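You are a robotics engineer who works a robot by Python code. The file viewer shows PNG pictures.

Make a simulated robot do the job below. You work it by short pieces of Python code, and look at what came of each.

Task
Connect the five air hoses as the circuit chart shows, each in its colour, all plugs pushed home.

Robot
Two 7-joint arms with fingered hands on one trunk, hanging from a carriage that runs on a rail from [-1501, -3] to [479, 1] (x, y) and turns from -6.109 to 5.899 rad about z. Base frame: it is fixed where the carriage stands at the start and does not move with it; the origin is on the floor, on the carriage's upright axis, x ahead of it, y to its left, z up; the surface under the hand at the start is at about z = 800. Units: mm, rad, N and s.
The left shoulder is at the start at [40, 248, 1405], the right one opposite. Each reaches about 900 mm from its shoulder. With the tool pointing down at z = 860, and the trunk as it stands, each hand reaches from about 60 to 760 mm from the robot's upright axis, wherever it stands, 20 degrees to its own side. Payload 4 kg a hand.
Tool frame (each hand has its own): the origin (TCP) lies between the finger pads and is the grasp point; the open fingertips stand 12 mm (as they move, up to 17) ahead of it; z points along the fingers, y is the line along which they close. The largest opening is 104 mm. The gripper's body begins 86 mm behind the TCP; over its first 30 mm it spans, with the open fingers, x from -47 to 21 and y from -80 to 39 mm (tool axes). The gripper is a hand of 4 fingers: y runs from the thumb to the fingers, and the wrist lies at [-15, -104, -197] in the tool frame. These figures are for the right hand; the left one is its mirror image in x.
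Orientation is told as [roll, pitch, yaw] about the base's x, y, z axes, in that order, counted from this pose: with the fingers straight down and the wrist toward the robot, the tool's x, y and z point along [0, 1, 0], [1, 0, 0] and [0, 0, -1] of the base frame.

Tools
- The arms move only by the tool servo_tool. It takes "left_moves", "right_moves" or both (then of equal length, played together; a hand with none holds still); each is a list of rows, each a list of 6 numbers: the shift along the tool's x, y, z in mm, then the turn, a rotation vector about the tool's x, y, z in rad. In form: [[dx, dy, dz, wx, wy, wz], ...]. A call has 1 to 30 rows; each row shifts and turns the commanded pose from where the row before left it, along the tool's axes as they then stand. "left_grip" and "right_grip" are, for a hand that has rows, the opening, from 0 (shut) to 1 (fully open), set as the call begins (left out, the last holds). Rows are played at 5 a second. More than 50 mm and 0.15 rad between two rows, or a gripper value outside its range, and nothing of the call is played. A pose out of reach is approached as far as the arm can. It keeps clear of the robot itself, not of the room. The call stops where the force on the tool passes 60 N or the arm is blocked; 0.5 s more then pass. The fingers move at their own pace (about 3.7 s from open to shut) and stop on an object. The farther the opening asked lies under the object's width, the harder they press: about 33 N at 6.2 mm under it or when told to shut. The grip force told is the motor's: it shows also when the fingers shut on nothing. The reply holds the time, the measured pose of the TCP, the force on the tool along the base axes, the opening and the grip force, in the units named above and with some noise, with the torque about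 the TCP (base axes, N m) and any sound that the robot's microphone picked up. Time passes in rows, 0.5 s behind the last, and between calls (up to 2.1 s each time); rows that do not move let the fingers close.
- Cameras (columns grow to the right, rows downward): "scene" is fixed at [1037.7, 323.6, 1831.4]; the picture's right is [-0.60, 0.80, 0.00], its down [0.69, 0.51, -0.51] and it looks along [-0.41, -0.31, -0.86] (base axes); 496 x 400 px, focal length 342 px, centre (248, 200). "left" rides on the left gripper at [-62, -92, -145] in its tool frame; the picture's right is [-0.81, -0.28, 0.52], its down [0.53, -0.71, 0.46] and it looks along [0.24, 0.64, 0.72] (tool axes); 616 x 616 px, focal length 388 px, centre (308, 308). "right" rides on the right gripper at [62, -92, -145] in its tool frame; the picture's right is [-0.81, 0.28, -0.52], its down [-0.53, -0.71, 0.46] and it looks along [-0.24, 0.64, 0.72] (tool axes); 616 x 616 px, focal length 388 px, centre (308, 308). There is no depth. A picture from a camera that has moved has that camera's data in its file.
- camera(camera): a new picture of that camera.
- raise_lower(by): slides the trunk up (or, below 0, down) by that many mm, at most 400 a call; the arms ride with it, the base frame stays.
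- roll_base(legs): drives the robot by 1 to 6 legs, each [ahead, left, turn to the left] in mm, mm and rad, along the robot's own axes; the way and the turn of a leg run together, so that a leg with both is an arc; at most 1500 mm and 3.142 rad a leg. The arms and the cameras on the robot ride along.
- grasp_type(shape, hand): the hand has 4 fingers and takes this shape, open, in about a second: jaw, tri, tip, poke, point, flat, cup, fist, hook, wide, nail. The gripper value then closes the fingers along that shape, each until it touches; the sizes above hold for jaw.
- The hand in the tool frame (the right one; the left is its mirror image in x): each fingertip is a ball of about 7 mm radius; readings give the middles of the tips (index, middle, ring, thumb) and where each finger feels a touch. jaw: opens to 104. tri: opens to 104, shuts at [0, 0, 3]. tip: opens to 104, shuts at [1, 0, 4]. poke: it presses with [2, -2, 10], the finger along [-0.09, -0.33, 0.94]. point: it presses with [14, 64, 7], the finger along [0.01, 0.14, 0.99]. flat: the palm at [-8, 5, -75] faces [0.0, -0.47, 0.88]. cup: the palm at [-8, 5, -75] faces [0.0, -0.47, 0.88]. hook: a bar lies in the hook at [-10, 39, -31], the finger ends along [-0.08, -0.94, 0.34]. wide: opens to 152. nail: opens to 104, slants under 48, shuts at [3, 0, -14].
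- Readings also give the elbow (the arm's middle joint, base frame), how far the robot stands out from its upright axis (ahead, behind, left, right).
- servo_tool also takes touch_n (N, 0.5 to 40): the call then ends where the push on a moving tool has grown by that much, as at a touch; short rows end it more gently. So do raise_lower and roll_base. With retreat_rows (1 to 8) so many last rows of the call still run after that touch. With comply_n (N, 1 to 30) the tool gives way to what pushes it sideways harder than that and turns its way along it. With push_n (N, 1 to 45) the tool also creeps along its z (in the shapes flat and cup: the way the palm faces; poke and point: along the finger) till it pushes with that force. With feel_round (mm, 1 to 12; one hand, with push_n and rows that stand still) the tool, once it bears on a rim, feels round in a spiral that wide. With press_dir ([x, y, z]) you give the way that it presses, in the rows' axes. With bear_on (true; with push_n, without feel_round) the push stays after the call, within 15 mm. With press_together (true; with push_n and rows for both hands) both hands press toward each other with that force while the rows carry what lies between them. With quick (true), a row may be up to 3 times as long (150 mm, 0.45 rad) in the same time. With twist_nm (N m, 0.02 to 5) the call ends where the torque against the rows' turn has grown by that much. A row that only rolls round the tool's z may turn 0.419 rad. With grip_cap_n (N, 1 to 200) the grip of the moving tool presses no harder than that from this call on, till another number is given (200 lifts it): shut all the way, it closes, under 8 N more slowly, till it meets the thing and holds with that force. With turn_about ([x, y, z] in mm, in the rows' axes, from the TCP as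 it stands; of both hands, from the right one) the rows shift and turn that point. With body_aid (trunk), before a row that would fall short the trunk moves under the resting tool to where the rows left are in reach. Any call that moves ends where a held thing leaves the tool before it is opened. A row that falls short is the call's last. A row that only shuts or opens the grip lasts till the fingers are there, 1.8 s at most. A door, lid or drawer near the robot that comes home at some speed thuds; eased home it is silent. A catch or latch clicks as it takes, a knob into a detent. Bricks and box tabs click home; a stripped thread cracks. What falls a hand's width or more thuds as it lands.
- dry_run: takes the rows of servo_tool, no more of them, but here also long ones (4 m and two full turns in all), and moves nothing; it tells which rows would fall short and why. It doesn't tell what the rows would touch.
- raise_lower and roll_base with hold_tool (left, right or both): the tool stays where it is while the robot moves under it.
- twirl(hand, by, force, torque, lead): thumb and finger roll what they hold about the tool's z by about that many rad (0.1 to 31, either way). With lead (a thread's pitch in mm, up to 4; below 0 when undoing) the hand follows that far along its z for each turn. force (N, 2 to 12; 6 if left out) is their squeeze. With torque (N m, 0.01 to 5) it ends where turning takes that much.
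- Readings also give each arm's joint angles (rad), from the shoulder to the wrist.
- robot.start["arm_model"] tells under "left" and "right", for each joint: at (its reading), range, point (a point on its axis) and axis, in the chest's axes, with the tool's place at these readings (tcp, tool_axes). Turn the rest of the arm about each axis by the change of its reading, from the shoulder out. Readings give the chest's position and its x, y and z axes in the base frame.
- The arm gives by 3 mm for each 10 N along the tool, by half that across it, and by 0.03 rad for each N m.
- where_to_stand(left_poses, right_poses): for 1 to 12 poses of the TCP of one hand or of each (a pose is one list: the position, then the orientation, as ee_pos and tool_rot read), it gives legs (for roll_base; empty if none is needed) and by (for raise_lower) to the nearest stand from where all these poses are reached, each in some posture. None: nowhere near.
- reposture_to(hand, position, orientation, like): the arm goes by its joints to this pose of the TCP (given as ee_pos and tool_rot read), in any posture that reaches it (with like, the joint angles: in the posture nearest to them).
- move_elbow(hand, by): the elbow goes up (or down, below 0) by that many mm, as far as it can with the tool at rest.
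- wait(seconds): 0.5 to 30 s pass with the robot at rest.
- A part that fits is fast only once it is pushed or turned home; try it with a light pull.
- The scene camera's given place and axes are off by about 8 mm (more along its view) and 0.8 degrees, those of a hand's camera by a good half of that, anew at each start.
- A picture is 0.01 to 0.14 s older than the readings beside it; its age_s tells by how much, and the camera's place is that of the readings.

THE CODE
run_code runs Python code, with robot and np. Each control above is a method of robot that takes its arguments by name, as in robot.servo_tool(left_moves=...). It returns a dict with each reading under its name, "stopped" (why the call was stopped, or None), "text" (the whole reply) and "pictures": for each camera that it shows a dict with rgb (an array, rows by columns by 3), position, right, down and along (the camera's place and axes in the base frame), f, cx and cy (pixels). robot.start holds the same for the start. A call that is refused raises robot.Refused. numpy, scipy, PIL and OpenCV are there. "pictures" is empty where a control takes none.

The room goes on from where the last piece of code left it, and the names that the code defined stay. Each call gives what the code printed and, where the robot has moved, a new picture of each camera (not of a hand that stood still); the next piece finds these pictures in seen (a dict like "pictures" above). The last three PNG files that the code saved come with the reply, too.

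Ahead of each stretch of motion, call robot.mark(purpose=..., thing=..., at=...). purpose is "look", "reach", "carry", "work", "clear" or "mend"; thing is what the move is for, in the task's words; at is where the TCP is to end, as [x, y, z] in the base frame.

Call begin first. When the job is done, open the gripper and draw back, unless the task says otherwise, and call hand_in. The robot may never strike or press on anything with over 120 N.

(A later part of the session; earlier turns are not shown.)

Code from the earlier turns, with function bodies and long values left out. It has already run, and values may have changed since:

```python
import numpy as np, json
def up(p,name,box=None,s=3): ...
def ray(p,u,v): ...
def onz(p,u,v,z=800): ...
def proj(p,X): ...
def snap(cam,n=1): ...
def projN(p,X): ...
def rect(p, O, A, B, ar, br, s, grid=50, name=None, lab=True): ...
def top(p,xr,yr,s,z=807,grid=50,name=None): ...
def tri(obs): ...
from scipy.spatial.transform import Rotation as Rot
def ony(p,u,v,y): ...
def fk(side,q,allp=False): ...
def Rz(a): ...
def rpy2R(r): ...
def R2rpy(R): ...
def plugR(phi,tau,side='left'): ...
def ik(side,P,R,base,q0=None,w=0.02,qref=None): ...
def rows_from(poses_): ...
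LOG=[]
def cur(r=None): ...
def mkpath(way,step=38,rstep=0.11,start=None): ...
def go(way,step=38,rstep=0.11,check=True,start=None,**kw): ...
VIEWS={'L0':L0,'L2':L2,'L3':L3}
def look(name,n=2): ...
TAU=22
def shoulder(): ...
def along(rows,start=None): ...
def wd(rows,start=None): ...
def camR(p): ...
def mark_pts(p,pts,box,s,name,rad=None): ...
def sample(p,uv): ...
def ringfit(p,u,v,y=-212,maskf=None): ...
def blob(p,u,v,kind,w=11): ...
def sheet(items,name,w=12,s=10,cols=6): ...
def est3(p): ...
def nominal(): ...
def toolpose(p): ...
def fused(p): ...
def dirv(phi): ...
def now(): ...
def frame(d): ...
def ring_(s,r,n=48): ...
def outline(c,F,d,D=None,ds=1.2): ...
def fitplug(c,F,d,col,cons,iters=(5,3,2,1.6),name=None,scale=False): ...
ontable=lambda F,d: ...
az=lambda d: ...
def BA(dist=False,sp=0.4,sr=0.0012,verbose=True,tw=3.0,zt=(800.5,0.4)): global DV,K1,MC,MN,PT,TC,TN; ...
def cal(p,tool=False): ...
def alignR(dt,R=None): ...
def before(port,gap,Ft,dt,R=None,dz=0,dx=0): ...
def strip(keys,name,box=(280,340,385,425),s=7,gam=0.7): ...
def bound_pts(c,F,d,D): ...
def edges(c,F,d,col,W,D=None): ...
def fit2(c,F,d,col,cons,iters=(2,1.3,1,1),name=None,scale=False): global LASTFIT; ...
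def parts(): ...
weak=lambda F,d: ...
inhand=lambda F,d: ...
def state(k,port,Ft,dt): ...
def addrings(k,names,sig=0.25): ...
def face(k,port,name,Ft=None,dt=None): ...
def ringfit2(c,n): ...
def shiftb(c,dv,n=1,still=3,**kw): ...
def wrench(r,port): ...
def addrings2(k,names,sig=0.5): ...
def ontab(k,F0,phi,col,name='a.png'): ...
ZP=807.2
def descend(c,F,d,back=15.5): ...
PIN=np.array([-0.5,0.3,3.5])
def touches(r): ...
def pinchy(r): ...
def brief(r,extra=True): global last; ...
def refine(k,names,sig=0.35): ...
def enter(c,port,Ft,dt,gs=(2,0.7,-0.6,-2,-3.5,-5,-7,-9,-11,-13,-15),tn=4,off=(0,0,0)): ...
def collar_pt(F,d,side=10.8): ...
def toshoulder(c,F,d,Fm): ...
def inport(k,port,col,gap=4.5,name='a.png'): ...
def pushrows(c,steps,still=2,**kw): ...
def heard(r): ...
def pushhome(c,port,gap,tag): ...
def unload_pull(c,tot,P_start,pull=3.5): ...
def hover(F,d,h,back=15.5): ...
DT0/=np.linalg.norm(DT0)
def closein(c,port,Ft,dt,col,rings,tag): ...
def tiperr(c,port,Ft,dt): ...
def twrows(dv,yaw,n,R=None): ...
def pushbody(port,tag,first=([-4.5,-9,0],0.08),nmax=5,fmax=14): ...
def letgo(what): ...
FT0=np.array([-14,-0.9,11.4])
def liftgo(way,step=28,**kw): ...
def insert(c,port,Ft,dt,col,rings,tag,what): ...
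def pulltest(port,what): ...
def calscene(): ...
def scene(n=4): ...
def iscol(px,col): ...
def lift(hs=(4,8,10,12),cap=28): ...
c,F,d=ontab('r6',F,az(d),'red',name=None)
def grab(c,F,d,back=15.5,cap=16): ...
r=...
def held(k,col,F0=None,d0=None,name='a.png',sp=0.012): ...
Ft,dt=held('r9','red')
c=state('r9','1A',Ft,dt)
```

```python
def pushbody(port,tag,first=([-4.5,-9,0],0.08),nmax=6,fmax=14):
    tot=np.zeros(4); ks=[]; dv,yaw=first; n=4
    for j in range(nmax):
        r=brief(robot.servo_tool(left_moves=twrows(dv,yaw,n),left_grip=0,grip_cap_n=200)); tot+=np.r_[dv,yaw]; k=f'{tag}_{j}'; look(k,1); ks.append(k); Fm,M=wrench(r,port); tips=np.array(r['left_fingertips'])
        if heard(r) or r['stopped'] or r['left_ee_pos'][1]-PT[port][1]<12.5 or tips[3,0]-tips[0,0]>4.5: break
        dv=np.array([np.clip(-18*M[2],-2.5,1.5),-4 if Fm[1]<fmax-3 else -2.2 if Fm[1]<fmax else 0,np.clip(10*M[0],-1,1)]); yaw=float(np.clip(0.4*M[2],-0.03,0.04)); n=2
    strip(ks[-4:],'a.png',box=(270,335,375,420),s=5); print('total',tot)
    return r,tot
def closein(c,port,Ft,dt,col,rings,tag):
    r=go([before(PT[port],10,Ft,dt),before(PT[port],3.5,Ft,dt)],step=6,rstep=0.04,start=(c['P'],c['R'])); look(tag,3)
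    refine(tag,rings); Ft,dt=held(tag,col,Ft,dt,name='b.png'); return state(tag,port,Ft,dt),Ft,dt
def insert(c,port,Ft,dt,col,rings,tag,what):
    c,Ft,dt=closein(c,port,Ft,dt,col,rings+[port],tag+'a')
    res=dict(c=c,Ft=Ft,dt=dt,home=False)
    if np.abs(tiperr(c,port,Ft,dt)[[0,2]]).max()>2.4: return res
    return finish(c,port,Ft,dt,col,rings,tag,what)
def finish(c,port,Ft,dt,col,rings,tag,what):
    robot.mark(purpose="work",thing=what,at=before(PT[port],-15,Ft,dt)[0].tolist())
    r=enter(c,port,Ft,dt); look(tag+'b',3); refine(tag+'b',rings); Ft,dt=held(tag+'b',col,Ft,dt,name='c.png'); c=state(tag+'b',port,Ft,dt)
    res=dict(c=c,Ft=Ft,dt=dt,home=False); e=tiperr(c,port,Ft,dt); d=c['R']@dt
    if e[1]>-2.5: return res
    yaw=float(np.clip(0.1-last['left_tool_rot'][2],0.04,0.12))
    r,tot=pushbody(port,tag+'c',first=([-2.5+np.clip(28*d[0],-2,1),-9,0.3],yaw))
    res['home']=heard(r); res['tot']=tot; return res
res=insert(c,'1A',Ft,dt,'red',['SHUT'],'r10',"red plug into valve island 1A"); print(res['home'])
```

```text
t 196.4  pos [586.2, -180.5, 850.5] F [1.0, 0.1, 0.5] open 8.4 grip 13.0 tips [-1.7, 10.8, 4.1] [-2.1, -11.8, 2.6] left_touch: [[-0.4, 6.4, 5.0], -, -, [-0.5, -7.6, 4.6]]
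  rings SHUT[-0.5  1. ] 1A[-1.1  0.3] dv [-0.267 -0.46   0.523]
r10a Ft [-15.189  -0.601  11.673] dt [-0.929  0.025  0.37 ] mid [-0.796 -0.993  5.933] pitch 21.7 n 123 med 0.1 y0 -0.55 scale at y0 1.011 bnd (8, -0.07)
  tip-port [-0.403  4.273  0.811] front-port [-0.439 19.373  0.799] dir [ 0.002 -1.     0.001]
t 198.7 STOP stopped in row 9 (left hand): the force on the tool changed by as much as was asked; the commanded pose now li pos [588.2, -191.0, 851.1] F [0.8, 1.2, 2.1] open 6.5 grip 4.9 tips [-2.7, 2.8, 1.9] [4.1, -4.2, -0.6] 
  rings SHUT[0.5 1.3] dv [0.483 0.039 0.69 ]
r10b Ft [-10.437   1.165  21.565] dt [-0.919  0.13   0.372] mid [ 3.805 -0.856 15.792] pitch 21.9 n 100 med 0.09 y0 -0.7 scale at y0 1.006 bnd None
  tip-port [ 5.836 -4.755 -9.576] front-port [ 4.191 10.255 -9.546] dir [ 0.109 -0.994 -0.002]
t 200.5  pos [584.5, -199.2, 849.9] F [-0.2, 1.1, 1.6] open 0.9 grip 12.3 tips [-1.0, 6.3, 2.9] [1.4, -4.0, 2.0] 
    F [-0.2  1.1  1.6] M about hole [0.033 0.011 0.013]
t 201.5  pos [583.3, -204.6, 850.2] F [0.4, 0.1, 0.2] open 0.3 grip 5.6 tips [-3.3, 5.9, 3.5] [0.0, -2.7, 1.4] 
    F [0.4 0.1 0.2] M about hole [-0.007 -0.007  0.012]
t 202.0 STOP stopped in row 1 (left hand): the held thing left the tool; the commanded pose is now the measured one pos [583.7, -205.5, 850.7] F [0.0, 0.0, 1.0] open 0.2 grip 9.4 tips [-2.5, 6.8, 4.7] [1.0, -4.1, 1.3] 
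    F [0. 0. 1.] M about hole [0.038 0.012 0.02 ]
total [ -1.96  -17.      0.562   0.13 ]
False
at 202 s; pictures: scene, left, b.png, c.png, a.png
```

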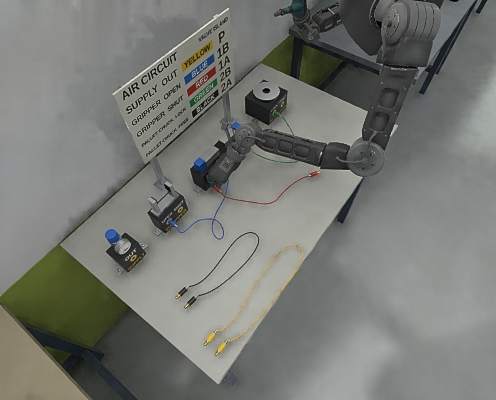

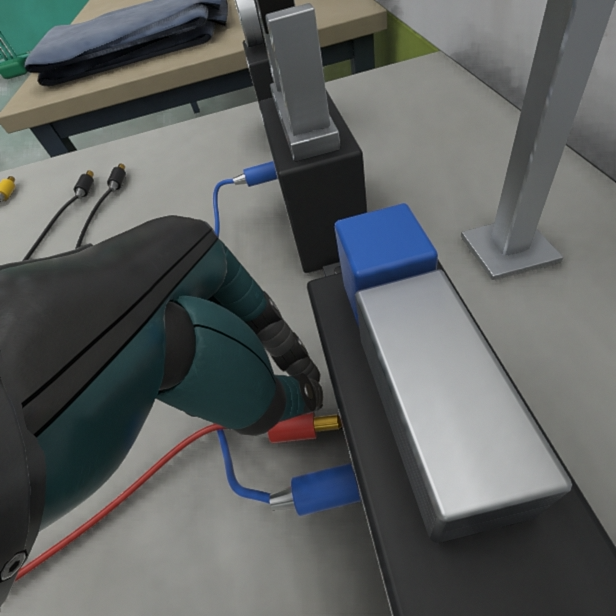

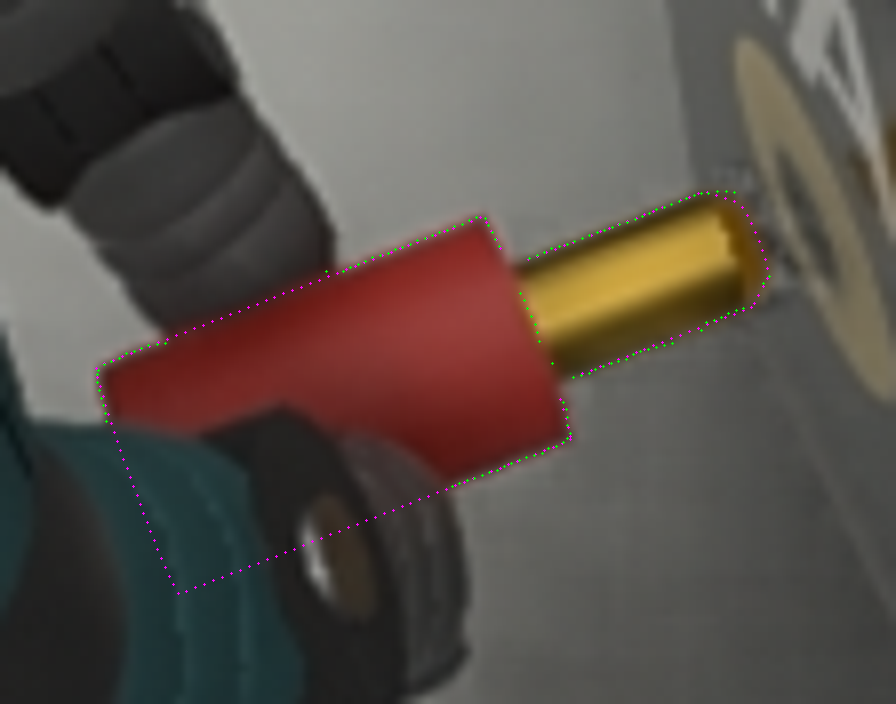

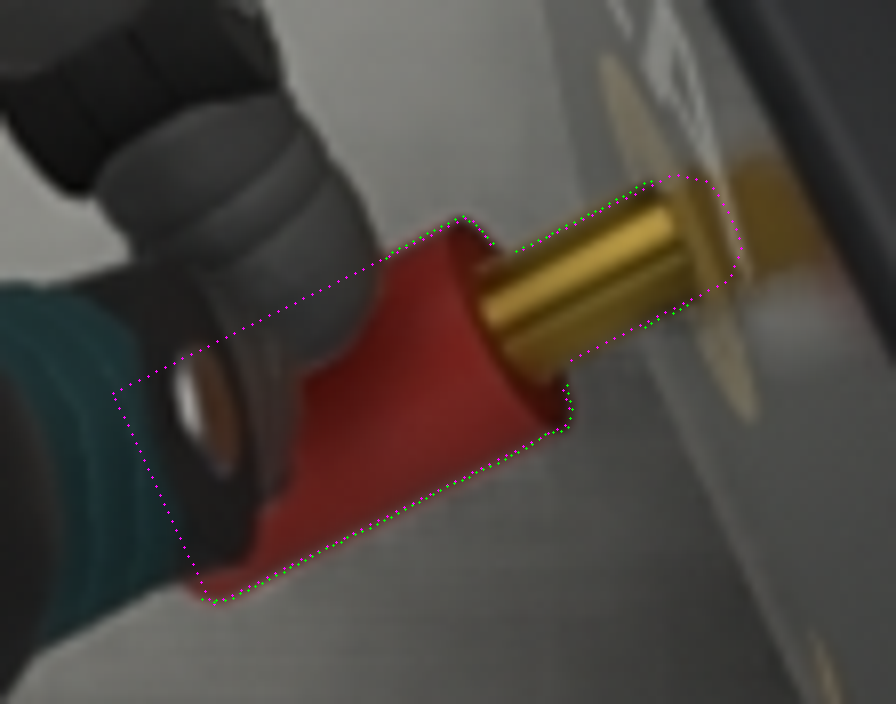

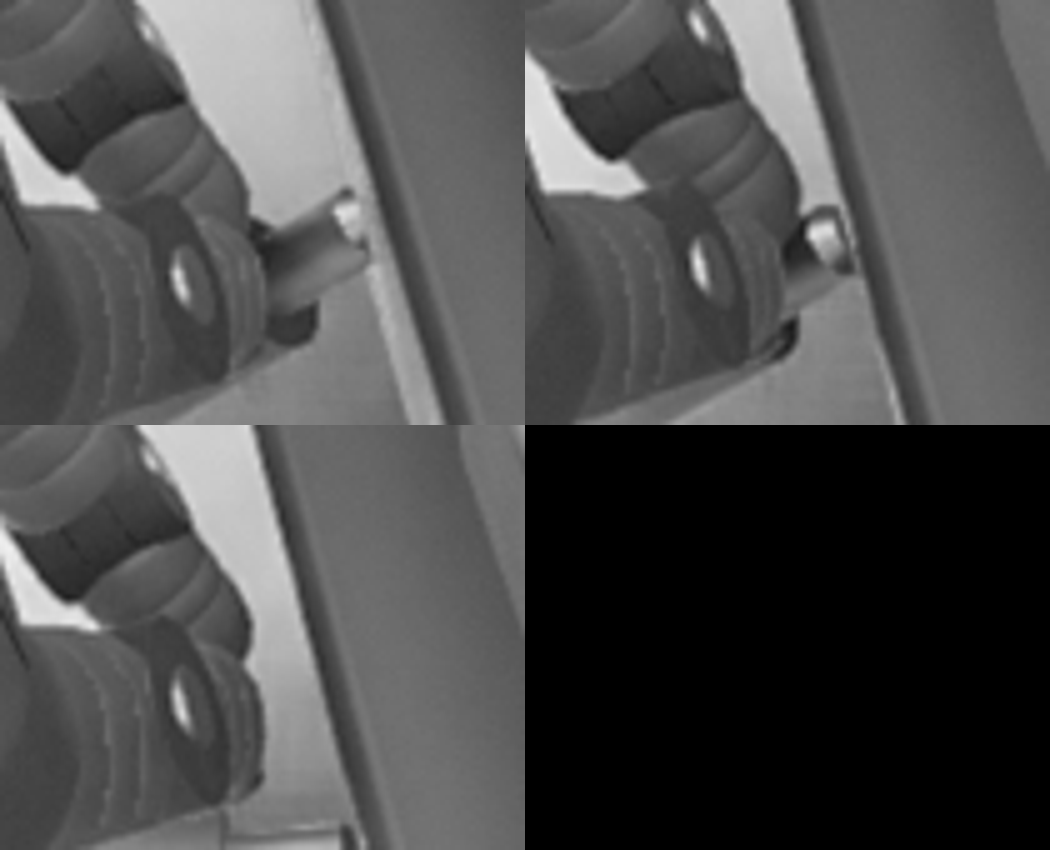

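```python
from PIL import Image
p=look('r_now',3); Image.fromarray(p['rgb'].astype(np.uint8)).resize((1232,1232),Image.LANCZOS).save('a.png')
s=scene(); top(s,(0,1060),(-330,210),1.4,grid=100,name='b.png')
```

```text
at 202 s; pictures: a.png, b.png
```

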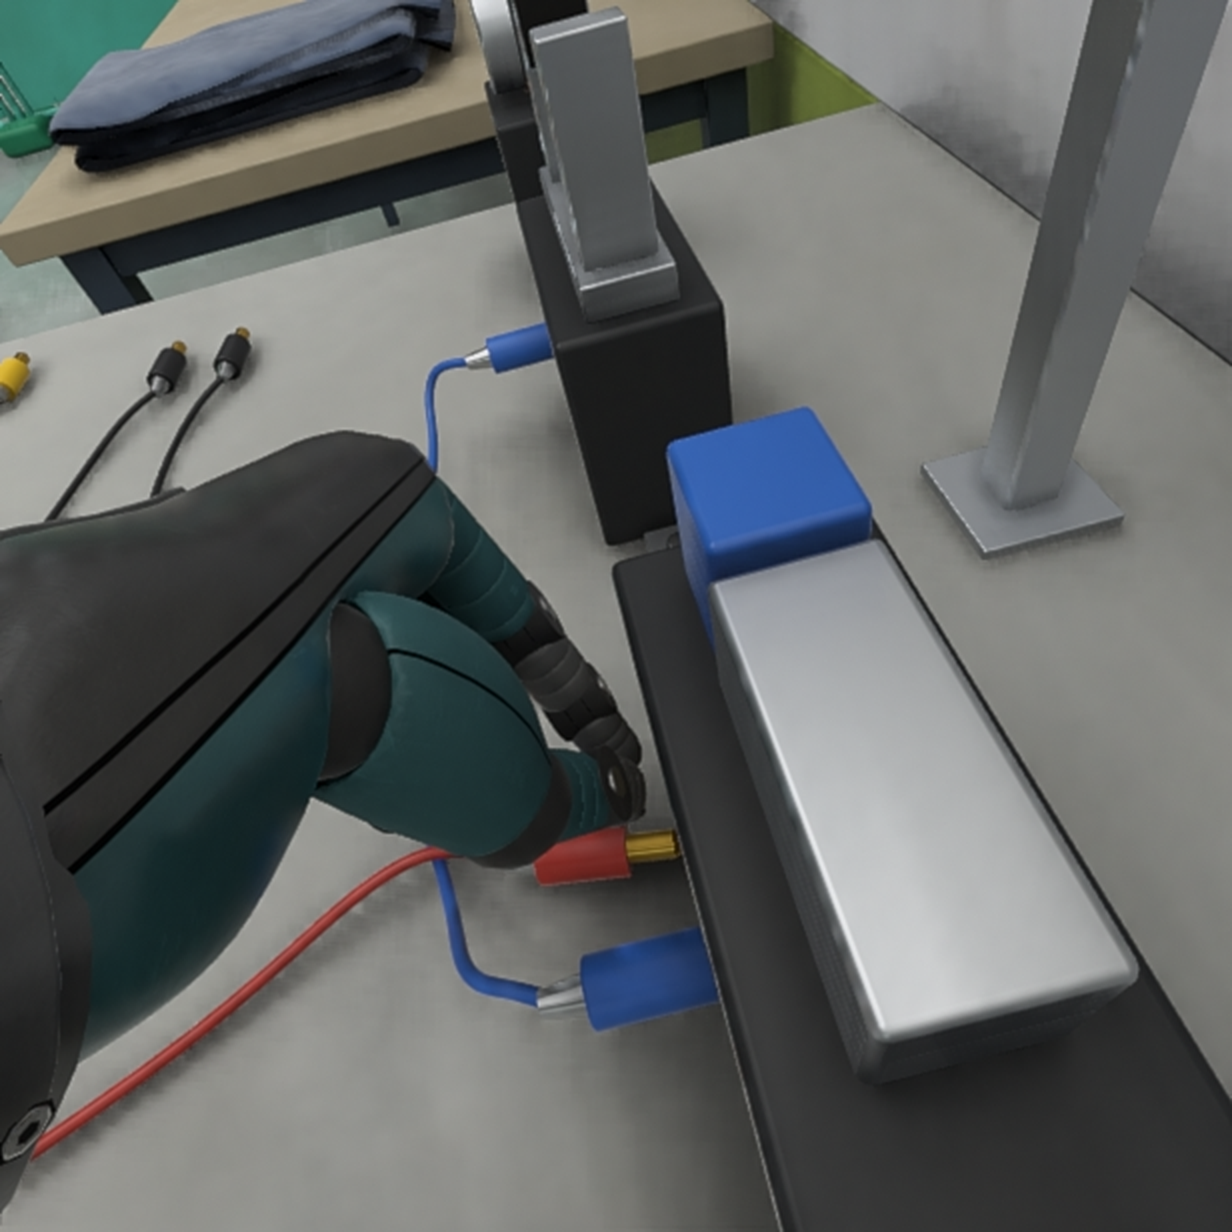

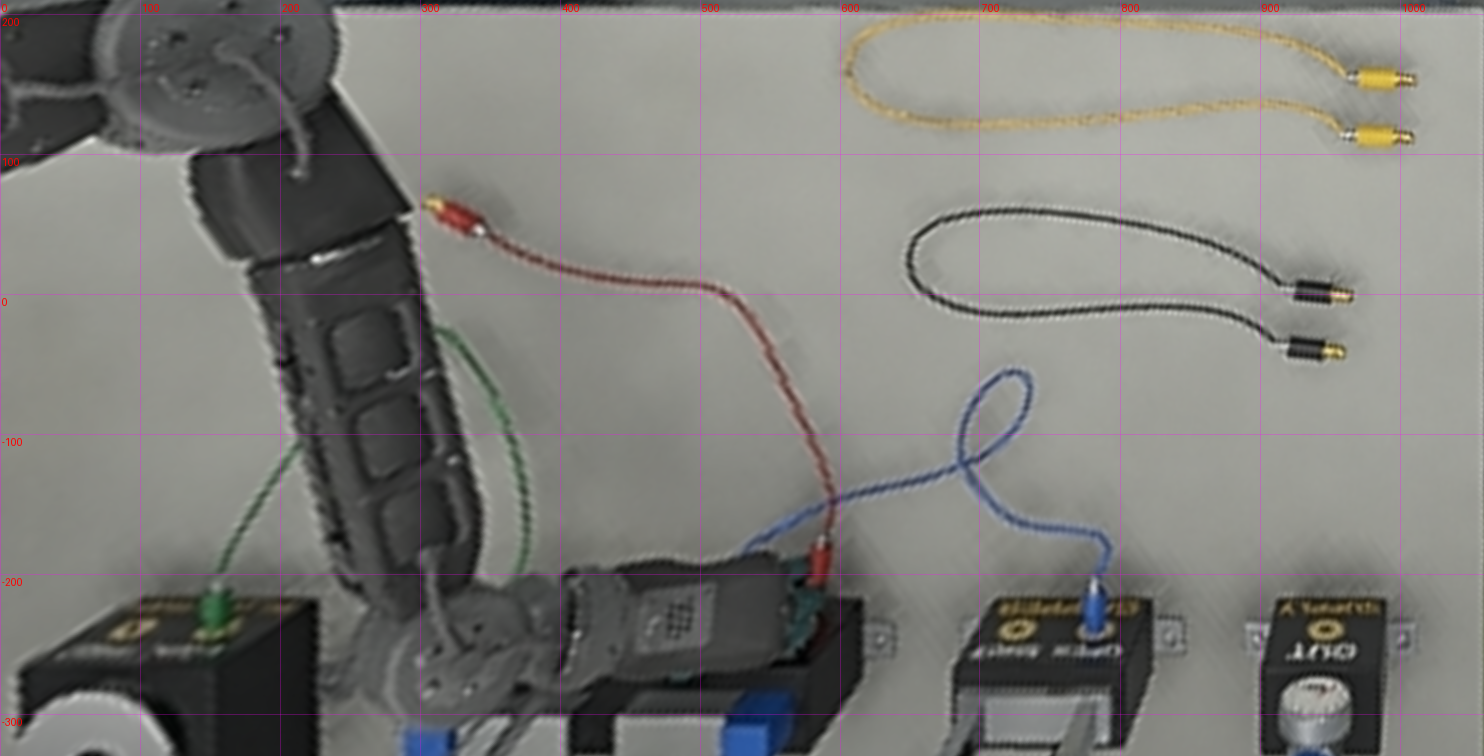

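```python
for r in LOG:
    if r.get('left_shape')=='tip' and r['t']>120:
        t=r['left_fingertips']; tc=touches(r)
        print(r['t'],r['left_ee_pos'],'F',r['left_contact_force'],'op',r['left_opening'],'g',r['left_grasp_force'],t[0],t[3],tc[0],tc[3],(r['stopped'] or '')[:40])
c,F,d=ontab('r_now',(584,-205),-97,'red')
```

```text
120.9 [783.9, -184.5, 849.5] F [1.0, -1.4, -0.9] op 0.0 g 33.3 [-0.5, 15.3, 5.6] [1.1, 2.2, 0.2] [-1.6, 13.8, 6.1] [0.7, 6.5, 2.9] 
122.6 [794.0, -175.6, 873.7] F [-1.3, -0.1, -0.1] op 22.8 g 0.1 [0.0, 19.1, 4.5] [-0.3, -20.4, 3.1] None None 
127.3 [158.7, -145.6, 834.1] F [0.4, 0.0, -0.3] op 22.8 g 0.0 [0.0, 19.1, 4.5] [-0.3, -20.4, 3.1] None None 
129.4 [158.0, -147.6, 813.2] F [-0.1, 0.3, 0.8] op 22.9 g 0.1 [0.0, 19.1, 4.5] [-0.3, -20.4, 3.1] None [4.8, -22.0, 12.4] stopped in row 8 (left hand): the force 
131.5 [158.1, -147.9, 812.9] F [0.8, -0.6, 3.9] op 8.6 g 32.9 [-1.4, 11.0, 4.6] [0.8, -10.2, 1.7] [-0.2, 7.9, 4.5] [1.2, -5.8, 2.8] 
132.8 [158.6, -146.7, 845.7] F [0.8, 0.8, 0.9] op 9.9 g 14.9 [-1.4, 11.0, 4.6] [-1.1, -13.2, 3.5] [-0.7, 6.9, 4.0] [-1.4, -7.7, 4.2] 
135.4 [393.2, -165.9, 848.9] F [0.5, -0.3, 0.6] op 9.7 g 15.1 [-1.4, 11.0, 4.6] [0.0, -13.6, 2.7] [-0.1, 7.2, 3.7] [0.2, -7.8, 4.1] 
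136.6 [393.3, -183.7, 849.1] F [0.1, 0.6, -0.7] op 9.7 g 14.5 [-1.4, 11.0, 4.6] [1.3, -11.8, 2.6] [-0.6, 6.8, 3.3] [0.7, -6.7, 4.3] 
138.8 [396.3, -193.4, 850.7] F [-0.8, 1.5, 0.2] op 7.8 g 28.3 [-1.4, 11.0, 4.6] [0.2, -10.1, 1.9] [-0.1, 7.3, 4.5] [0.7, -6.6, 4.1] stopped in row 8 (left hand): the force 
140.1 [392.2, -198.2, 849.5] F [0.2, 7.6, 1.7] op 7.7 g 32.9 [-0.7, 11.7, 4.2] [0.6, -9.6, 2.1] [0.0, 7.7, 4.0] [1.4, -5.9, 4.1] 
140.7 [393.1, -198.8, 850.6] F [0.1, 9.5, 3.1] op 7.7 g 33.0 [-0.7, 11.7, 4.2] [0.6, -9.6, 2.1] [-0.3, 8.6, 3.6] [1.3, -5.8, 4.3] 
141.5 [392.2, -203.0, 850.8] F [1.0, 10.9, 1.2] op 7.7 g 33.0 [-0.7, 11.7, 4.2] [0.6, -9.6, 2.1] [-0.2, 8.6, 3.8] [1.4, -4.8, 3.5] 
142.7 [391.2, -201.4, 850.8] F [0.3, -3.2, -0.3] op 7.7 g 33.1 [-0.7, 11.7, 4.2] [-1.8, -10.2, 2.1] [0.1, 7.8, 4.2] [-1.2, -5.8, 3.9] 
144.4 [392.8, -175.9, 876.0] F [-0.3, 0.2, -0.7] op 23.3 g 0.1 [0.4, 18.8, 3.4] [-0.4, -20.1, 2.6] None None 
146.5 [149.2, -135.5, 861.4] F [0.3, -0.4, -0.1] op 23.2 g 0.0 [0.4, 18.8, 3.4] [-0.4, -20.1, 2.6] None None 
148.0 [125.5, -142.5, 833.2] F [0.1, -1.4, 0.5] op 23.2 g 0.0 [0.4, 18.8, 3.4] [-0.4, -20.1, 2.6] None None 
149.9 [126.7, -141.7, 813.6] F [0.2, 0.6, 1.6] op 23.2 g 0.0 [0.4, 18.8, 3.4] [-0.4, -20.1, 2.6] None [4.6, -21.3, 11.7] stopped in row 7 (left hand): the force 
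152.0 [126.3, -142.0, 813.1] F [-0.5, 1.0, 5.4] op 8.8 g 32.9 [-0.5, 11.4, 4.3] [0.1, -10.5, 1.7] [-1.1, 7.9, 4.8] [0.1, -6.7, 2.9] 
154.7 [188.6, -165.0, 850.8] F [0.1, 0.0, -0.6] op 8.2 g 23.2 [-0.5, 11.4, 4.3] [0.4, -11.8, 1.6] [0.3, 6.3, 4.2] [-0.3, -7.5, 4.7] 
155.8 [190.9, -184.0, 850.5] F [1.2, -0.6, -1.1] op 8.2 g 22.8 [-0.5, 11.4, 4.3] [0.4, -11.8, 1.6] [0.7, 7.8, 4.0] [-0.1, -7.2, 3.8] 
158.1 [188.8, -193.4, 848.6] F [-0.3, 0.8, 0.1] op 8.4 g 32.8 [-0.8, 10.2, 3.3] [-1.9, -12.2, 2.1] [-1.5, 7.0, 4.2] [-1.0, -7.0, 4.1] stopped in row 9 (left hand): the force 
159.3 [187.5, -197.0, 849.8] F [1.0, 9.3, 2.5] op 8.8 g 33.1 [-0.8, 10.2, 3.3] [0.7, -11.1, 2.2] [0.0, 7.3, 4.1] [0.6, -7.3, 3.7] 
160.0 [188.8, -197.9, 848.3] F [0.4, 11.8, 3.3] op 8.8 g 33.0 [-0.3, 11.1, 2.6] [0.7, -11.1, 2.2] [-0.3, 7.2, 4.1] [1.1, -6.4, 4.0] 
160.6 [189.1, -199.7, 849.5] F [0.8, 12.8, 2.0] op 8.8 g 33.3 [-0.3, 11.1, 2.6] [0.7, -11.1, 2.2] [0.6, 6.7, 3.8] [2.2, -6.8, 4.3] 
161.4 [188.2, -203.8, 849.7] F [1.0, 11.3, 3.5] op 8.8 g 32.7 [-0.3, 11.1, 2.6] [0.7, -11.1, 2.2] [-0.2, 7.4, 3.9] [1.0, -7.0, 4.6] 
163.0 [188.2, -200.1, 849.3] F [-0.5, -4.6, -1.4] op 8.8 g 32.9 [-1.5, 9.9, 3.4] [-2.0, -12.0, 2.6] [-0.6, 5.3, 4.2] [-1.6, -8.1, 4.4] 
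164.7 [188.6, -173.9, 878.2] F [1.1, 0.2, -0.1] op 25.5 g 0.1 [0.5, 17.8, 3.5] [0.4, -20.3, 3.7] None None 
166.6 [40.3, -6.0, 834.1] F [0.3, -0.2, -0.6] op 25.5 g 0.0 [0.5, 17.8, 3.5] [0.4, -20.3, 3.7] None None 
168.7 [39.9, -9.5, 811.0] F [0.1, 0.2, 0.9] op 25.4 g 0.0 [0.5, 17.8, 3.5] [0.4, -20.3, 3.7] None [6.6, -20.7, 10.3] stopped in row 8 (left hand): the force 
170.7 [39.9, -9.8, 811.2] F [-0.3, -0.5, 2.9] op 8.1 g 32.9 [-2.0, 9.9, 4.2] [1.0, -11.0, 1.7] [-0.5, 7.3, 4.2] [1.1, -6.1, 2.9] 
174.5 [366.5, 40.4, 855.8] F [0.1, -0.1, 0.6] op 0.9 g 0.1 [-4.1, -8.7, -1.8] [6.2, 3.0, -2.3] None None stopped in row 18 (left hand): the held 
176.4 [274.1, 42.8, 845.1] F [-0.5, 0.0, -0.1] op 22.9 g 0.0 [-0.6, 18.2, 4.4] [-0.1, -19.7, 2.5] None None 
177.4 [261.5, 39.0, 827.8] F [0.4, 0.6, 0.1] op 22.9 g 0.0 [-0.6, 18.2, 4.4] [-0.1, -19.7, 2.5] None None 
179.2 [260.5, 39.1, 813.3] F [0.4, 0.0, 1.0] op 23.0 g 0.0 [-0.6, 18.2, 4.4] [-0.1, -19.7, 2.5] None [6.7, -20.7, 11.5] stopped in row 6 (left hand): the force 
181.5 [263.4, 38.9, 811.5] F [-1.7, -0.9, 3.0] op 11.5 g 16.1 [-8.2, 10.7, 3.7] [-0.6, -11.2, 1.7] [-5.6, 6.6, 4.2] [-1.2, -8.0, 5.3] 
182.8 [262.6, 40.0, 845.2] F [0.5, -0.3, -0.4] op 3.4 g 0.1 [-2.6, 0.0, 1.4] [-12.8, 5.1, -2.7] None None stopped in row 4 (left hand): the held t
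184.5 [254.6, 17.0, 832.2] F [-0.2, 0.6, 0.4] op 22.3 g 0.1 [-0.5, 19.4, 3.8] [0.4, -20.3, 2.7] None None 
186.5 [254.7, 17.0, 812.5] F [-1.0, -0.3, 1.1] op 21.9 g 0.1 [-0.5, 19.4, 3.8] [-0.1, -19.7, 3.1] None [6.4, -20.9, 11.7] stopped in row 7 (left hand): the force 
187.8 [254.7, 17.1, 812.5] F [-0.2, 0.3, 0.1] op 9.1 g 7.3 [-0.8, 10.8, 3.7] [-0.1, -14.3, 2.6] [-1.1, 6.2, 4.3] [0.8, -8.4, 4.9] 
189.1 [255.4, 16.9, 846.9] F [-1.4, 0.1, -0.4] op 9.0 g 12.8 [-1.4, 10.5, 3.4] [-0.9, -12.4, 2.3] [-1.3, 5.4, 5.8] [0.3, -7.7, 4.6] 
195.3 [586.1, -165.7, 849.5] F [0.2, 0.1, -0.3] op 8.4 g 13.0 [-1.7, 10.8, 4.1] [-2.1, -11.8, 2.6] [-0.9, 7.3, 5.4] [-1.2, -7.2, 3.9] 
196.4 [586.2, -180.5, 850.5] F [1.0, 0.1, 0.5] op 8.4 g 13.0 [-1.7, 10.8, 4.1] [-2.1, -11.8, 2.6] [-0.4, 6.4, 5.0] [-0.5, -7.6, 4.6] 
198.7 [588.2, -191.0, 851.1] F [0.8, 1.2, 2.1] op 6.5 g 4.9 [-2.7, 2.8, 1.9] [4.1, -4.2, -0.6] None None stopped in row 9 (left hand): the force 
200.5 [584.5, -199.2, 849.9] F [-0.2, 1.1, 1.6] op 0.9 g 12.3 [-1.0, 6.3, 2.9] [1.4, -4.0, 2.0] None None 
201.5 [583.3, -204.6, 850.2] F [0.4, 0.1, 0.2] op 0.3 g 5.6 [-3.3, 5.9, 3.5] [0.0, -2.7, 1.4] None None 
202.0 [583.7, -205.5, 850.7] F [0.0, 0.0, 1.0] op 0.2 g 9.4 [-2.5, 6.8, 4.7] [1.0, -4.1, 1.3] None None stopped in row 1 (left hand): the held t
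r_now [ 582.354 -203.456  807.2  ] -98.0 {'n': 117, 'med': 0.15, 'scale': 0.998, 'bias': -0.08, 'dv': -0.13}
at 202 s; pictures: a.png
```

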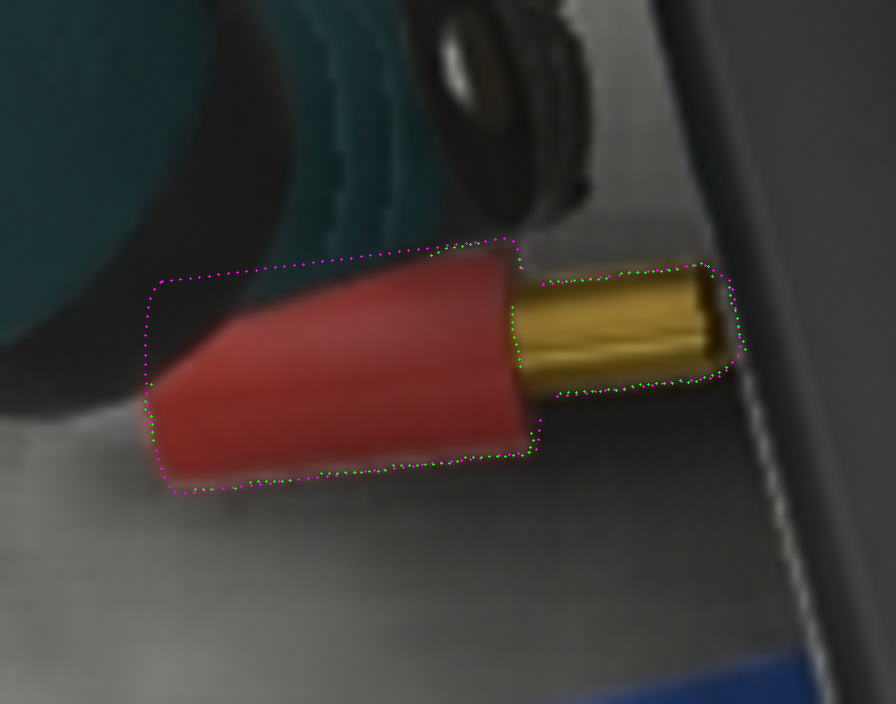

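```python
print(set(r.get('left_shape') for r in LOG))
for k,v in VIEWS.items():
    r=v['r']
    if 6<r['left_opening']<13 and r['left_ee_pos'][2]>830 and r['left_ee_pos'][1]>-195:
        col='blue' if r['t']<123 else 'green' if r['t']<165 else 'red'
        print(r['t'],r['left_opening'],r['left_grasp_force'],r['left_fingertips'][0],r['left_fingertips'][3],end=' ')
        try: held(k,col,name=None)
        except Exception as e: print('err',e)
for r in LOG:
    if r.get('left_shape')=='tip' and r['t']<120 and r['left_ee_pos'][1]>-196:
        t=r['left_fingertips']; tc=touches(r)
        print(r['t'],r['left_ee_pos'],'F',r['left_contact_force'],'op',r['left_opening'],'g',r['left_grasp_force'],t[0],t[3],tc[0],tc[3],(r['stopped'] or '')[:40])
```

```text
le at y0 1.006 bnd (9, -0.06)
135.4 9.7 15.1 [-1.4, 11.0, 4.6] [0.0, -13.6, 2.7] x3 Ft [-13.455  -1.233  11.127] dt [-0.926 -0.024  0.378] mid [ 0.893 -0.862  5.275] pitch 22.2 n 139 med 0.08 y0 -0.8 scale at y0 1.002 bnd (6, -0.04)
136.6 9.7 14.5 [-1.4, 11.0, 4.6] [1.3, -11.8, 2.6] x4 Ft [-13.017  -1.818  11.387] dt [-0.925 -0.083  0.371] mid [ 1.321 -0.526  5.642] pitch 21.8 n 130 med 0.11 y0 -0.18 scale at y0 1.009 bnd (6, -0.1)
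138.8 7.8 28.3 [-1.4, 11.0, 4.6] [0.2, -10.1, 1.9] x5 Ft [-12.507  -1.405  11.972] dt [-0.922 -0.106  0.373] mid [1.783 0.231 6.197] pitch 21.9 n 92 med 0.11 y0 0.4 scale at y0 1.007 bnd (6, -0.06)
154.7 8.2 23.2 [-0.5, 11.4, 4.3] [0.4, -11.8, 1.6] x10 Ft [-13.756  -1.128  12.14 ] dt [-0.916 -0.05   0.399] mid [ 0.439 -0.349  5.963] pitch 23.5 n 150 med 0.08 y0 -0.4 scale at y0 0.999 bnd (7, -0.09)
155.8 8.2 22.8 [-0.5, 11.4, 4.3] [0.4, -11.8, 1.6] x11a Ft [-13.851  -1.156  12.134] dt [-0.922 -0.06   0.383] mid [ 0.437 -0.219  6.199] pitch 22.5 n 151 med 0.11 y0 0.05 scale at y0 1.006 bnd (6, -0.17)
158.1 8.4 32.8 [-0.8, 10.2, 3.3] [-1.9, -12.2, 2.1] x11b Ft [-14.625  -1.336  11.647] dt [-0.928 -0.035  0.371] mid [-0.24  -0.797  5.901] pitch 21.8 n 111 med 0.11 y0 -0.5 scale at y0 1.009 bnd (7, -0.08)
189.1 9.0 12.8 [-1.4, 10.5, 3.4] [-0.9, -12.4, 2.3] r8 Ft [-14.525  -1.883  11.946] dt [-0.926 -0.024  0.376] mid [-0.169 -1.506  6.116] pitch 22.1 n 145 med 0.08 y0 -1.05 scale at y0 1.009 bnd (8, -0.06)
195.3 8.4 13.0 [-1.7, 10.8, 4.1] [-2.1, -11.8, 2.6] r9 Ft [-14.849  -0.025  12.691] dt [-0.928  0.024  0.372] mid [-0.47  -0.4    6.917] pitch 21.9 n 138 med 0.09 y0 -0.23 scale at y0 1.004 bnd (7, -0.06)
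196.4 8.4 13.0 [-1.7, 10.8, 4.1] [-2.1, -11.8, 2.6] r10a Ft [-15.189  -0.601  11.673] dt [-0.929  0.025  0.37 ] mid [-0.796 -0.993  5.933] pitch 21.7 n 123 med 0.1 y0 -0.55 scale at y0 1.011 bnd (8, -0.07)
198.7 6.5 4.9 [-2.7, 2.8, 1.9] [4.1, -4.2, -0.6] r10b Ft [-10.437   1.165  21.565] dt [-0.919  0.13   0.372] mid [ 3.805 -0.856 15.792] pitch 21.9 n 100 med 0.09 y0 -0.7 scale at y0 1.006 bnd None
22.6 [229.4, -69.4, 831.4] F [-0.1, -0.1, -0.6] op 91.5 g 0.1 [0.7, 57.7, 2.1] [-1.2, -58.4, 2.0] None None 
24.4 [229.4, -69.3, 831.4] F [1.0, 0.5, -0.2] op 20.9 g 0.1 [0.3, 17.6, 3.8] [-0.4, -18.3, 2.8] None None 
26.5 [229.0, -71.8, 811.8] F [0.8, 0.9, 0.5] op 21.7 g 0.1 [-0.3, 18.6, 4.0] [-0.2, -18.8, 2.4] None [6.3, -20.9, 12.6] stopped in row 7 (left hand): the force 
28.4 [228.9, -72.0, 811.3] F [0.2, -0.1, 1.6] op 11.4 g 6.9 [-0.9, 11.4, 3.7] [-0.3, -11.6, 3.5] [-1.3, 8.1, 4.3] [0.4, -7.0, 5.4] 
29.8 [226.3, -69.7, 845.6] F [0.0, 0.6, -0.2] op 11.5 g 13.3 [-1.3, 12.3, 2.8] [-0.2, -11.1, 2.8] [-0.3, 8.6, 4.6] [0.2, -7.3, 3.6] 
31.4 [372.1, -101.8, 860.8] F [-0.3, 0.2, -0.5] op 10.2 g 16.2 [-2.5, 11.4, 4.2] [-1.3, -11.1, 2.0] [-1.2, 7.5, 5.4] [0.2, -6.0, 4.7] 
33.3 [538.4, -134.3, 849.9] F [-0.3, -0.6, -0.2] op 9.8 g 21.4 [-2.5, 10.8, 4.5] [-2.4, -10.6, 3.5] [-0.9, 8.1, 4.9] [-1.6, -7.2, 4.2] 
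34.4 [537.7, -179.7, 847.2] F [-0.5, -0.2, -0.2] op 9.7 g 21.4 [-2.2, 12.0, 4.1] [-2.4, -10.6, 3.5] [-1.1, 8.3, 4.5] [-0.9, -6.2, 4.1] 
36.5 [538.9, -187.2, 847.5] F [1.1, 1.4, -0.9] op 8.4 g 33.2 [-0.7, 11.1, 4.2] [0.2, -9.8, 3.0] [0.4, 8.4, 4.2] [0.8, -5.3, 3.7] stopped in row 8 (left hand): the force 
37.5 [538.8, -187.2, 847.7] F [0.9, 1.7, -0.5] op 8.4 g 33.1 [-0.7, 12.1, 3.9] [0.2, -9.8, 3.0] [0.3, 8.2, 3.9] [1.2, -6.4, 3.3] 
38.7 [538.8, -183.2, 848.9] F [-0.1, 0.6, -0.2] op 9.6 g 32.9 [-1.0, 11.6, 2.8] [-1.6, -9.6, 1.6] [-0.2, 8.1, 3.7] [0.4, -5.6, 3.2] 
40.7 [537.1, -187.7, 845.2] F [-0.5, 3.3, -0.2] op 9.1 g 33.0 [-1.0, 11.6, 2.8] [-0.2, -9.8, 1.6] [0.5, 8.2, 4.6] [1.1, -5.7, 2.4] stopped in row 7 (left hand): the force 
59.8 [537.8, -192.9, 840.7] F [-0.1, 0.1, -0.4] op 20.3 g 0.1 [-0.7, 18.3, 4.8] [0.4, -18.3, 2.4] None None 
60.4 [540.0, -195.4, 845.6] F [0.5, -0.1, 0.3] op 20.3 g 0.1 [-0.7, 18.3, 4.8] [0.4, -18.3, 2.4] None None 
62.2 [539.4, -193.7, 845.7] F [-1.1, -0.4, 0.8] op 5.4 g 33.2 [-1.1, 9.6, 4.3] [-0.2, -11.5, 2.8] [-1.4, 7.2, 2.9] [0.3, -8.1, 1.9] 
63.8 [538.8, -194.3, 846.3] F [-0.6, -5.4, -0.1] op 5.5 g 32.9 [-1.1, 9.6, 4.3] [-0.2, -11.5, 2.8] [-0.9, 7.3, 2.7] [0.3, -7.1, 2.6] 
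65.8 [539.7, -195.8, 845.2] F [-2.3, 10.7, 0.5] op 5.5 g 33.0 [-1.1, 9.6, 4.3] [1.3, -11.2, 2.0] [-0.8, 7.3, 2.8] [1.1, -7.1, 0.7] 
74.2 [540.9, -179.5, 848.3] F [-0.1, -0.7, 0.4] op 20.3 g 0.1 [-0.1, 17.2, 4.2] [0.2, -18.0, 3.2] None None 
76.3 [538.6, -179.5, 849.0] F [-0.5, 1.7, -0.2] op 1.7 g 25.5 [-1.0, 8.8, 4.5] [0.0, -6.8, 3.0] [-1.4, 4.6, 4.3] [-1.4, -3.3, 2.8] 
78.1 [540.6, -181.4, 848.2] F [-0.7, 12.9, 1.2] op 1.8 g 32.8 [-1.0, 8.8, 4.5] [2.3, -6.1, 2.1] [-0.3, 4.5, 4.1] [0.2, -1.8, 3.0] 
79.9 [538.6, -181.9, 845.4] F [-1.0, 20.7, 1.8] op 2.2 g 33.4 [-0.9, 9.6, 3.7] [3.6, -6.2, 1.6] [-2.0, 5.0, 4.0] [2.5, -1.5, 2.0] 
81.3 [537.0, -183.4, 845.9] F [1.1, 23.3, 0.0] op 3.0 g 33.3 [-0.9, 11.9, 4.2] [3.8, -2.8, 1.6] [-1.4, 8.4, 3.3] [3.4, 0.9, 1.4] 
82.7 [535.1, -184.4, 845.2] F [1.2, 26.1, -0.1] op 3.7 g 32.8 [0.0, 13.8, 4.1] [4.2, -1.7, -0.5] [-1.8, 10.8, 4.6] [2.8, 3.8, 0.8] 
84.1 [530.3, -188.2, 847.0] F [3.8, 23.8, -1.2] op 3.5 g 33.1 [-0.3, 14.8, 5.5] [3.0, 1.3, -0.1] [-2.4, 13.1, 4.9] [1.5, 4.9, 1.6] 
86.2 [534.5, -182.7, 844.5] F [-6.8, -5.9, -0.4] op 3.5 g 33.5 [-1.5, 13.0, 4.0] [0.2, -0.2, 1.8] [-2.1, 10.5, 2.2] [-1.0, 3.7, -0.1] 
87.9 [537.0, -173.8, 870.3] F [-0.6, -0.1, 0.3] op 22.3 g 0.1 [-0.1, 18.3, 4.2] [-0.2, -20.4, 3.1] None None 
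90.9 [308.3, -45.4, 870.8] F [0.5, 0.5, 0.3] op 22.3 g 0.0 [-0.1, 18.3, 4.2] [-0.2, -20.4, 3.1] None None 
92.1 [289.2, -55.2, 819.4] F [-0.3, -0.5, 1.2] op 22.3 g 0.1 [-0.1, 18.3, 4.2] [-0.2, -20.4, 3.1] None None 
93.7 [290.5, -58.1, 812.9] F [-0.6, -0.1, 0.4] op 22.3 g 0.1 [-0.1, 18.3, 4.2] [-1.3, -20.1, 2.0] None [4.9, -21.9, 11.9] stopped in row 5 (left hand): the force 
95.7 [291.2, -57.4, 813.0] F [-0.6, 0.7, 4.1] op 7.3 g 33.3 [-0.7, 10.9, 4.1] [0.2, -11.4, 2.2] [-0.3, 8.2, 4.0] [-0.1, -7.4, 3.3] 
97.0 [289.5, -57.8, 844.2] F [0.6, -0.1, -0.6] op 9.4 g 14.5 [-0.7, 10.9, 4.1] [-0.2, -13.3, 3.1] [-0.2, 6.6, 5.2] [0.0, -8.3, 3.9] 
101.7 [792.1, -165.6, 851.4] F [-0.9, -0.6, -0.4] op 10.4 g 14.2 [-1.7, 11.0, 4.6] [-2.0, -12.1, 3.8] [-1.7, 6.3, 5.4] [-1.9, -8.6, 3.5] 
103.0 [793.2, -180.9, 849.0] F [-0.2, -0.9, 0.3] op 10.4 g 15.3 [-1.7, 11.0, 4.6] [-2.0, -12.1, 3.8] [-1.9, 6.6, 4.5] [-0.2, -7.3, 4.3] 
105.3 [793.6, -189.6, 849.6] F [-1.1, 1.9, 1.3] op 8.6 g 28.4 [-1.5, 10.3, 3.6] [-0.2, -11.4, 1.8] [-1.1, 7.1, 5.4] [-0.1, -7.0, 3.6] stopped in row 9 (left hand): the force 
107.5 [793.4, -194.9, 850.5] F [-1.8, 6.7, 2.7] op 8.1 g 32.8 [-1.3, 9.8, 3.4] [-0.2, -11.4, 1.8] [-0.2, 7.1, 3.6] [0.9, -7.0, 4.4] stopped in row 8 (left hand): the force 
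109.4 [789.6, -177.5, 845.8] F [0.8, 0.6, 0.3] op 20.0 g 0.0 [0.7, 17.6, 4.4] [-0.1, -17.6, 3.1] None None 
111.5 [783.3, -185.9, 850.9] F [3.7, 0.6, 0.2] op 17.5 g 0.1 [0.1, 19.3, 4.4] [-0.1, -17.6, 3.1] [0.4, 14.2, 5.0] None 
112.6 [790.5, -177.0, 846.0] F [-0.4, 0.6, -0.9] op 17.2 g 0.0 [0.2, 14.3, 3.7] [-0.1, -17.6, 3.1] None None 
113.9 [790.6, -175.6, 847.4] F [0.4, 3.0, 1.3] op 0.0 g 33.3 [-0.6, 7.8, 5.2] [0.2, -6.5, 2.8] [-0.8, 4.4, 5.9] [-1.0, -3.4, 4.4] 
115.4 [791.2, -178.9, 846.0] F [-0.1, 19.3, 4.3] op 0.0 g 32.6 [-0.5, 9.7, 4.2] [2.7, -4.7, 2.8] [-0.7, 6.4, 6.0] [2.6, -0.9, 4.1] 
115.9 [791.6, -180.8, 847.5] F [0.4, 23.5, 3.3] op 0.0 g 32.6 [-0.4, 11.3, 5.4] [4.1, -3.8, 1.8] [-0.9, 8.5, 6.6] [2.7, 1.2, 4.0] 
116.7 [787.6, -181.2, 847.1] F [2.1, 28.6, 1.0] op 0.0 g 32.7 [-0.1, 14.2, 6.1] [4.5, -1.0, 0.3] [-1.8, 10.3, 6.2] [3.4, 3.9, 3.4] 
117.3 [787.7, -181.7, 846.9] F [2.6, 32.6, 2.6] op 0.0 g 33.2 [-0.1, 14.2, 6.1] [4.2, 0.6, 1.0] [-1.7, 11.1, 6.0] [4.4, 3.9, 2.3] 
117.9 [789.1, -182.5, 845.1] F [0.5, 38.0, 3.6] op 0.0 g 33.4 [-0.1, 14.2, 6.1] [4.5, -0.1, 1.5] [-2.1, 11.8, 6.3] [3.9, 4.1, 3.1] 
119.4 [783.8, -186.4, 850.1] F [2.7, 18.0, 1.2] op 0.0 g 33.1 [-0.5, 15.3, 5.6] [2.9, 2.2, -0.8] [-1.0, 13.9, 5.2] [2.2, 6.0, 2.2]
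at 202 s; pictures: none, as the robot has not moved
```

```python
ROLL=3.5
def pickR(phi,roll=None):
    R=plugR(phi,TAU); ax=np.cross(R[:,1],[0,0,-1.]); ax/=np.linalg.norm(ax)
    return Rot.from_rotvec(ax*np.radians(ROLL if roll is None else roll)).as_matrix()@R
def hover(F,d,h,back=15.5):
    Rg=pickR(az(d)); return F-back*d+[0,0,h]-Rg@PIN,Rg
def down(c,F,d,back=15.5):
    Rg=pickR(az(d)); G=F-back*d; h0=(c['P']+c['R']@PIN-G)[2]
    rows=rows_from([(c['P'],c['R'])]+[(G+[0,0,h]-Rg@PIN,Rg) for h in (21,16,11,6.5,3.5,1.5,0,-1.5,-3,-4.5) if h<h0-2])
    return brief(robot.servo_tool(left_moves=rows,touch_n=3))
H=hover(F,d,20)
robot.mark(purpose="mend",thing="red hose plug that slipped onto the table",at=hover(F,d,0)[0].tolist())
st=now()
r=go([(H[0]+[0,-3,17],Rot.from_matrix([st[1],H[1]]).mean().as_matrix()),H],step=6,rstep=0.05,start=st,left_grip=0.22)
p=look('r11',3); c,F,d=ontab('r11',F[:2],az(d),'red')
```

```text
t 203.7  pos [585.0, -184.4, 830.0] F [0.7, -0.3, 0.9] open 24.5 grip 0.0 tips [-0.4, 20.6, 4.5] [-0.2, -19.0, 2.8] 
r11 [ 582.043 -202.878  807.2  ] -98.3 {'n': 126, 'med': 0.1, 'scale': 1.004, 'bias': 0.11, 'dv': 0.059}
at 204 s; pictures: scene, left, a.png
```

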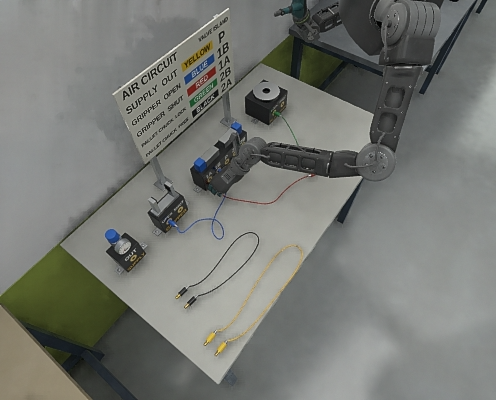

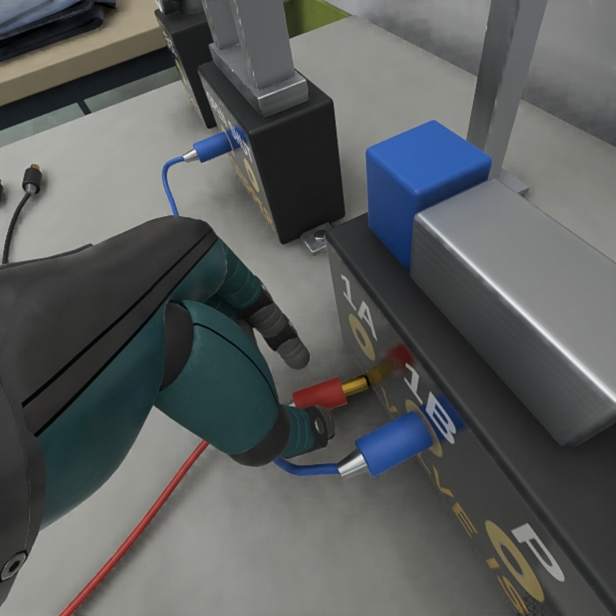

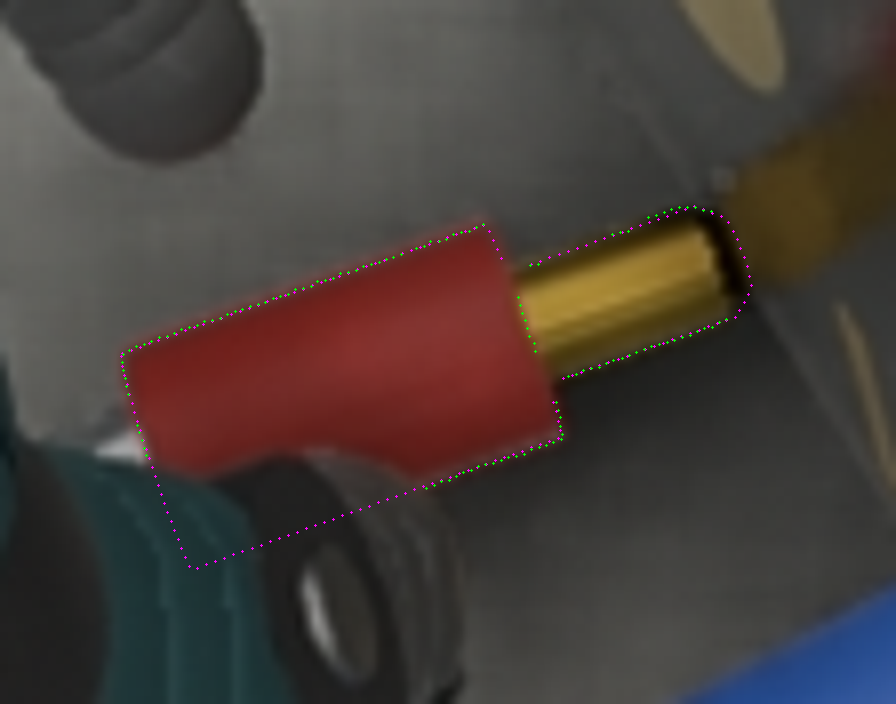

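```python
r=down(c,F,d)
p=look('r12',3); c2,F2,d2=ontab('r12',F[:2],az(d),'red')
print('plug mid in tool',c2['R'].T@(F2-15.5*d2-c2['P']),'dir',c2['R'].T@d2, c2['P'])
```

```text
t 205.7 STOP stopped in row 8 (left hand): the force on the tool changed by as much as was asked; the commanded pose now li pos [584.7, -187.6, 813.4] F [-1.1, -0.2, 1.6] open 23.9 grip 0.0 tips [-0.4, 17.8, 4.5] [-0.2, -19.0, 2.8] left_touch: [[4.1, 18.6, 11.4], -, -, -]
r12 [ 582.62  -203.997  807.2  ] -98.5 {'n': 103, 'med': 0.09, 'scale': 1.012, 'bias': -0.06, 'dv': 0.059}
plug mid in tool [1.363 0.46  5.667] dir [-0.926  0.     0.377] [ 584.93  -187.786  812.981]
at 206 s; pictures: scene, left, a.png
```

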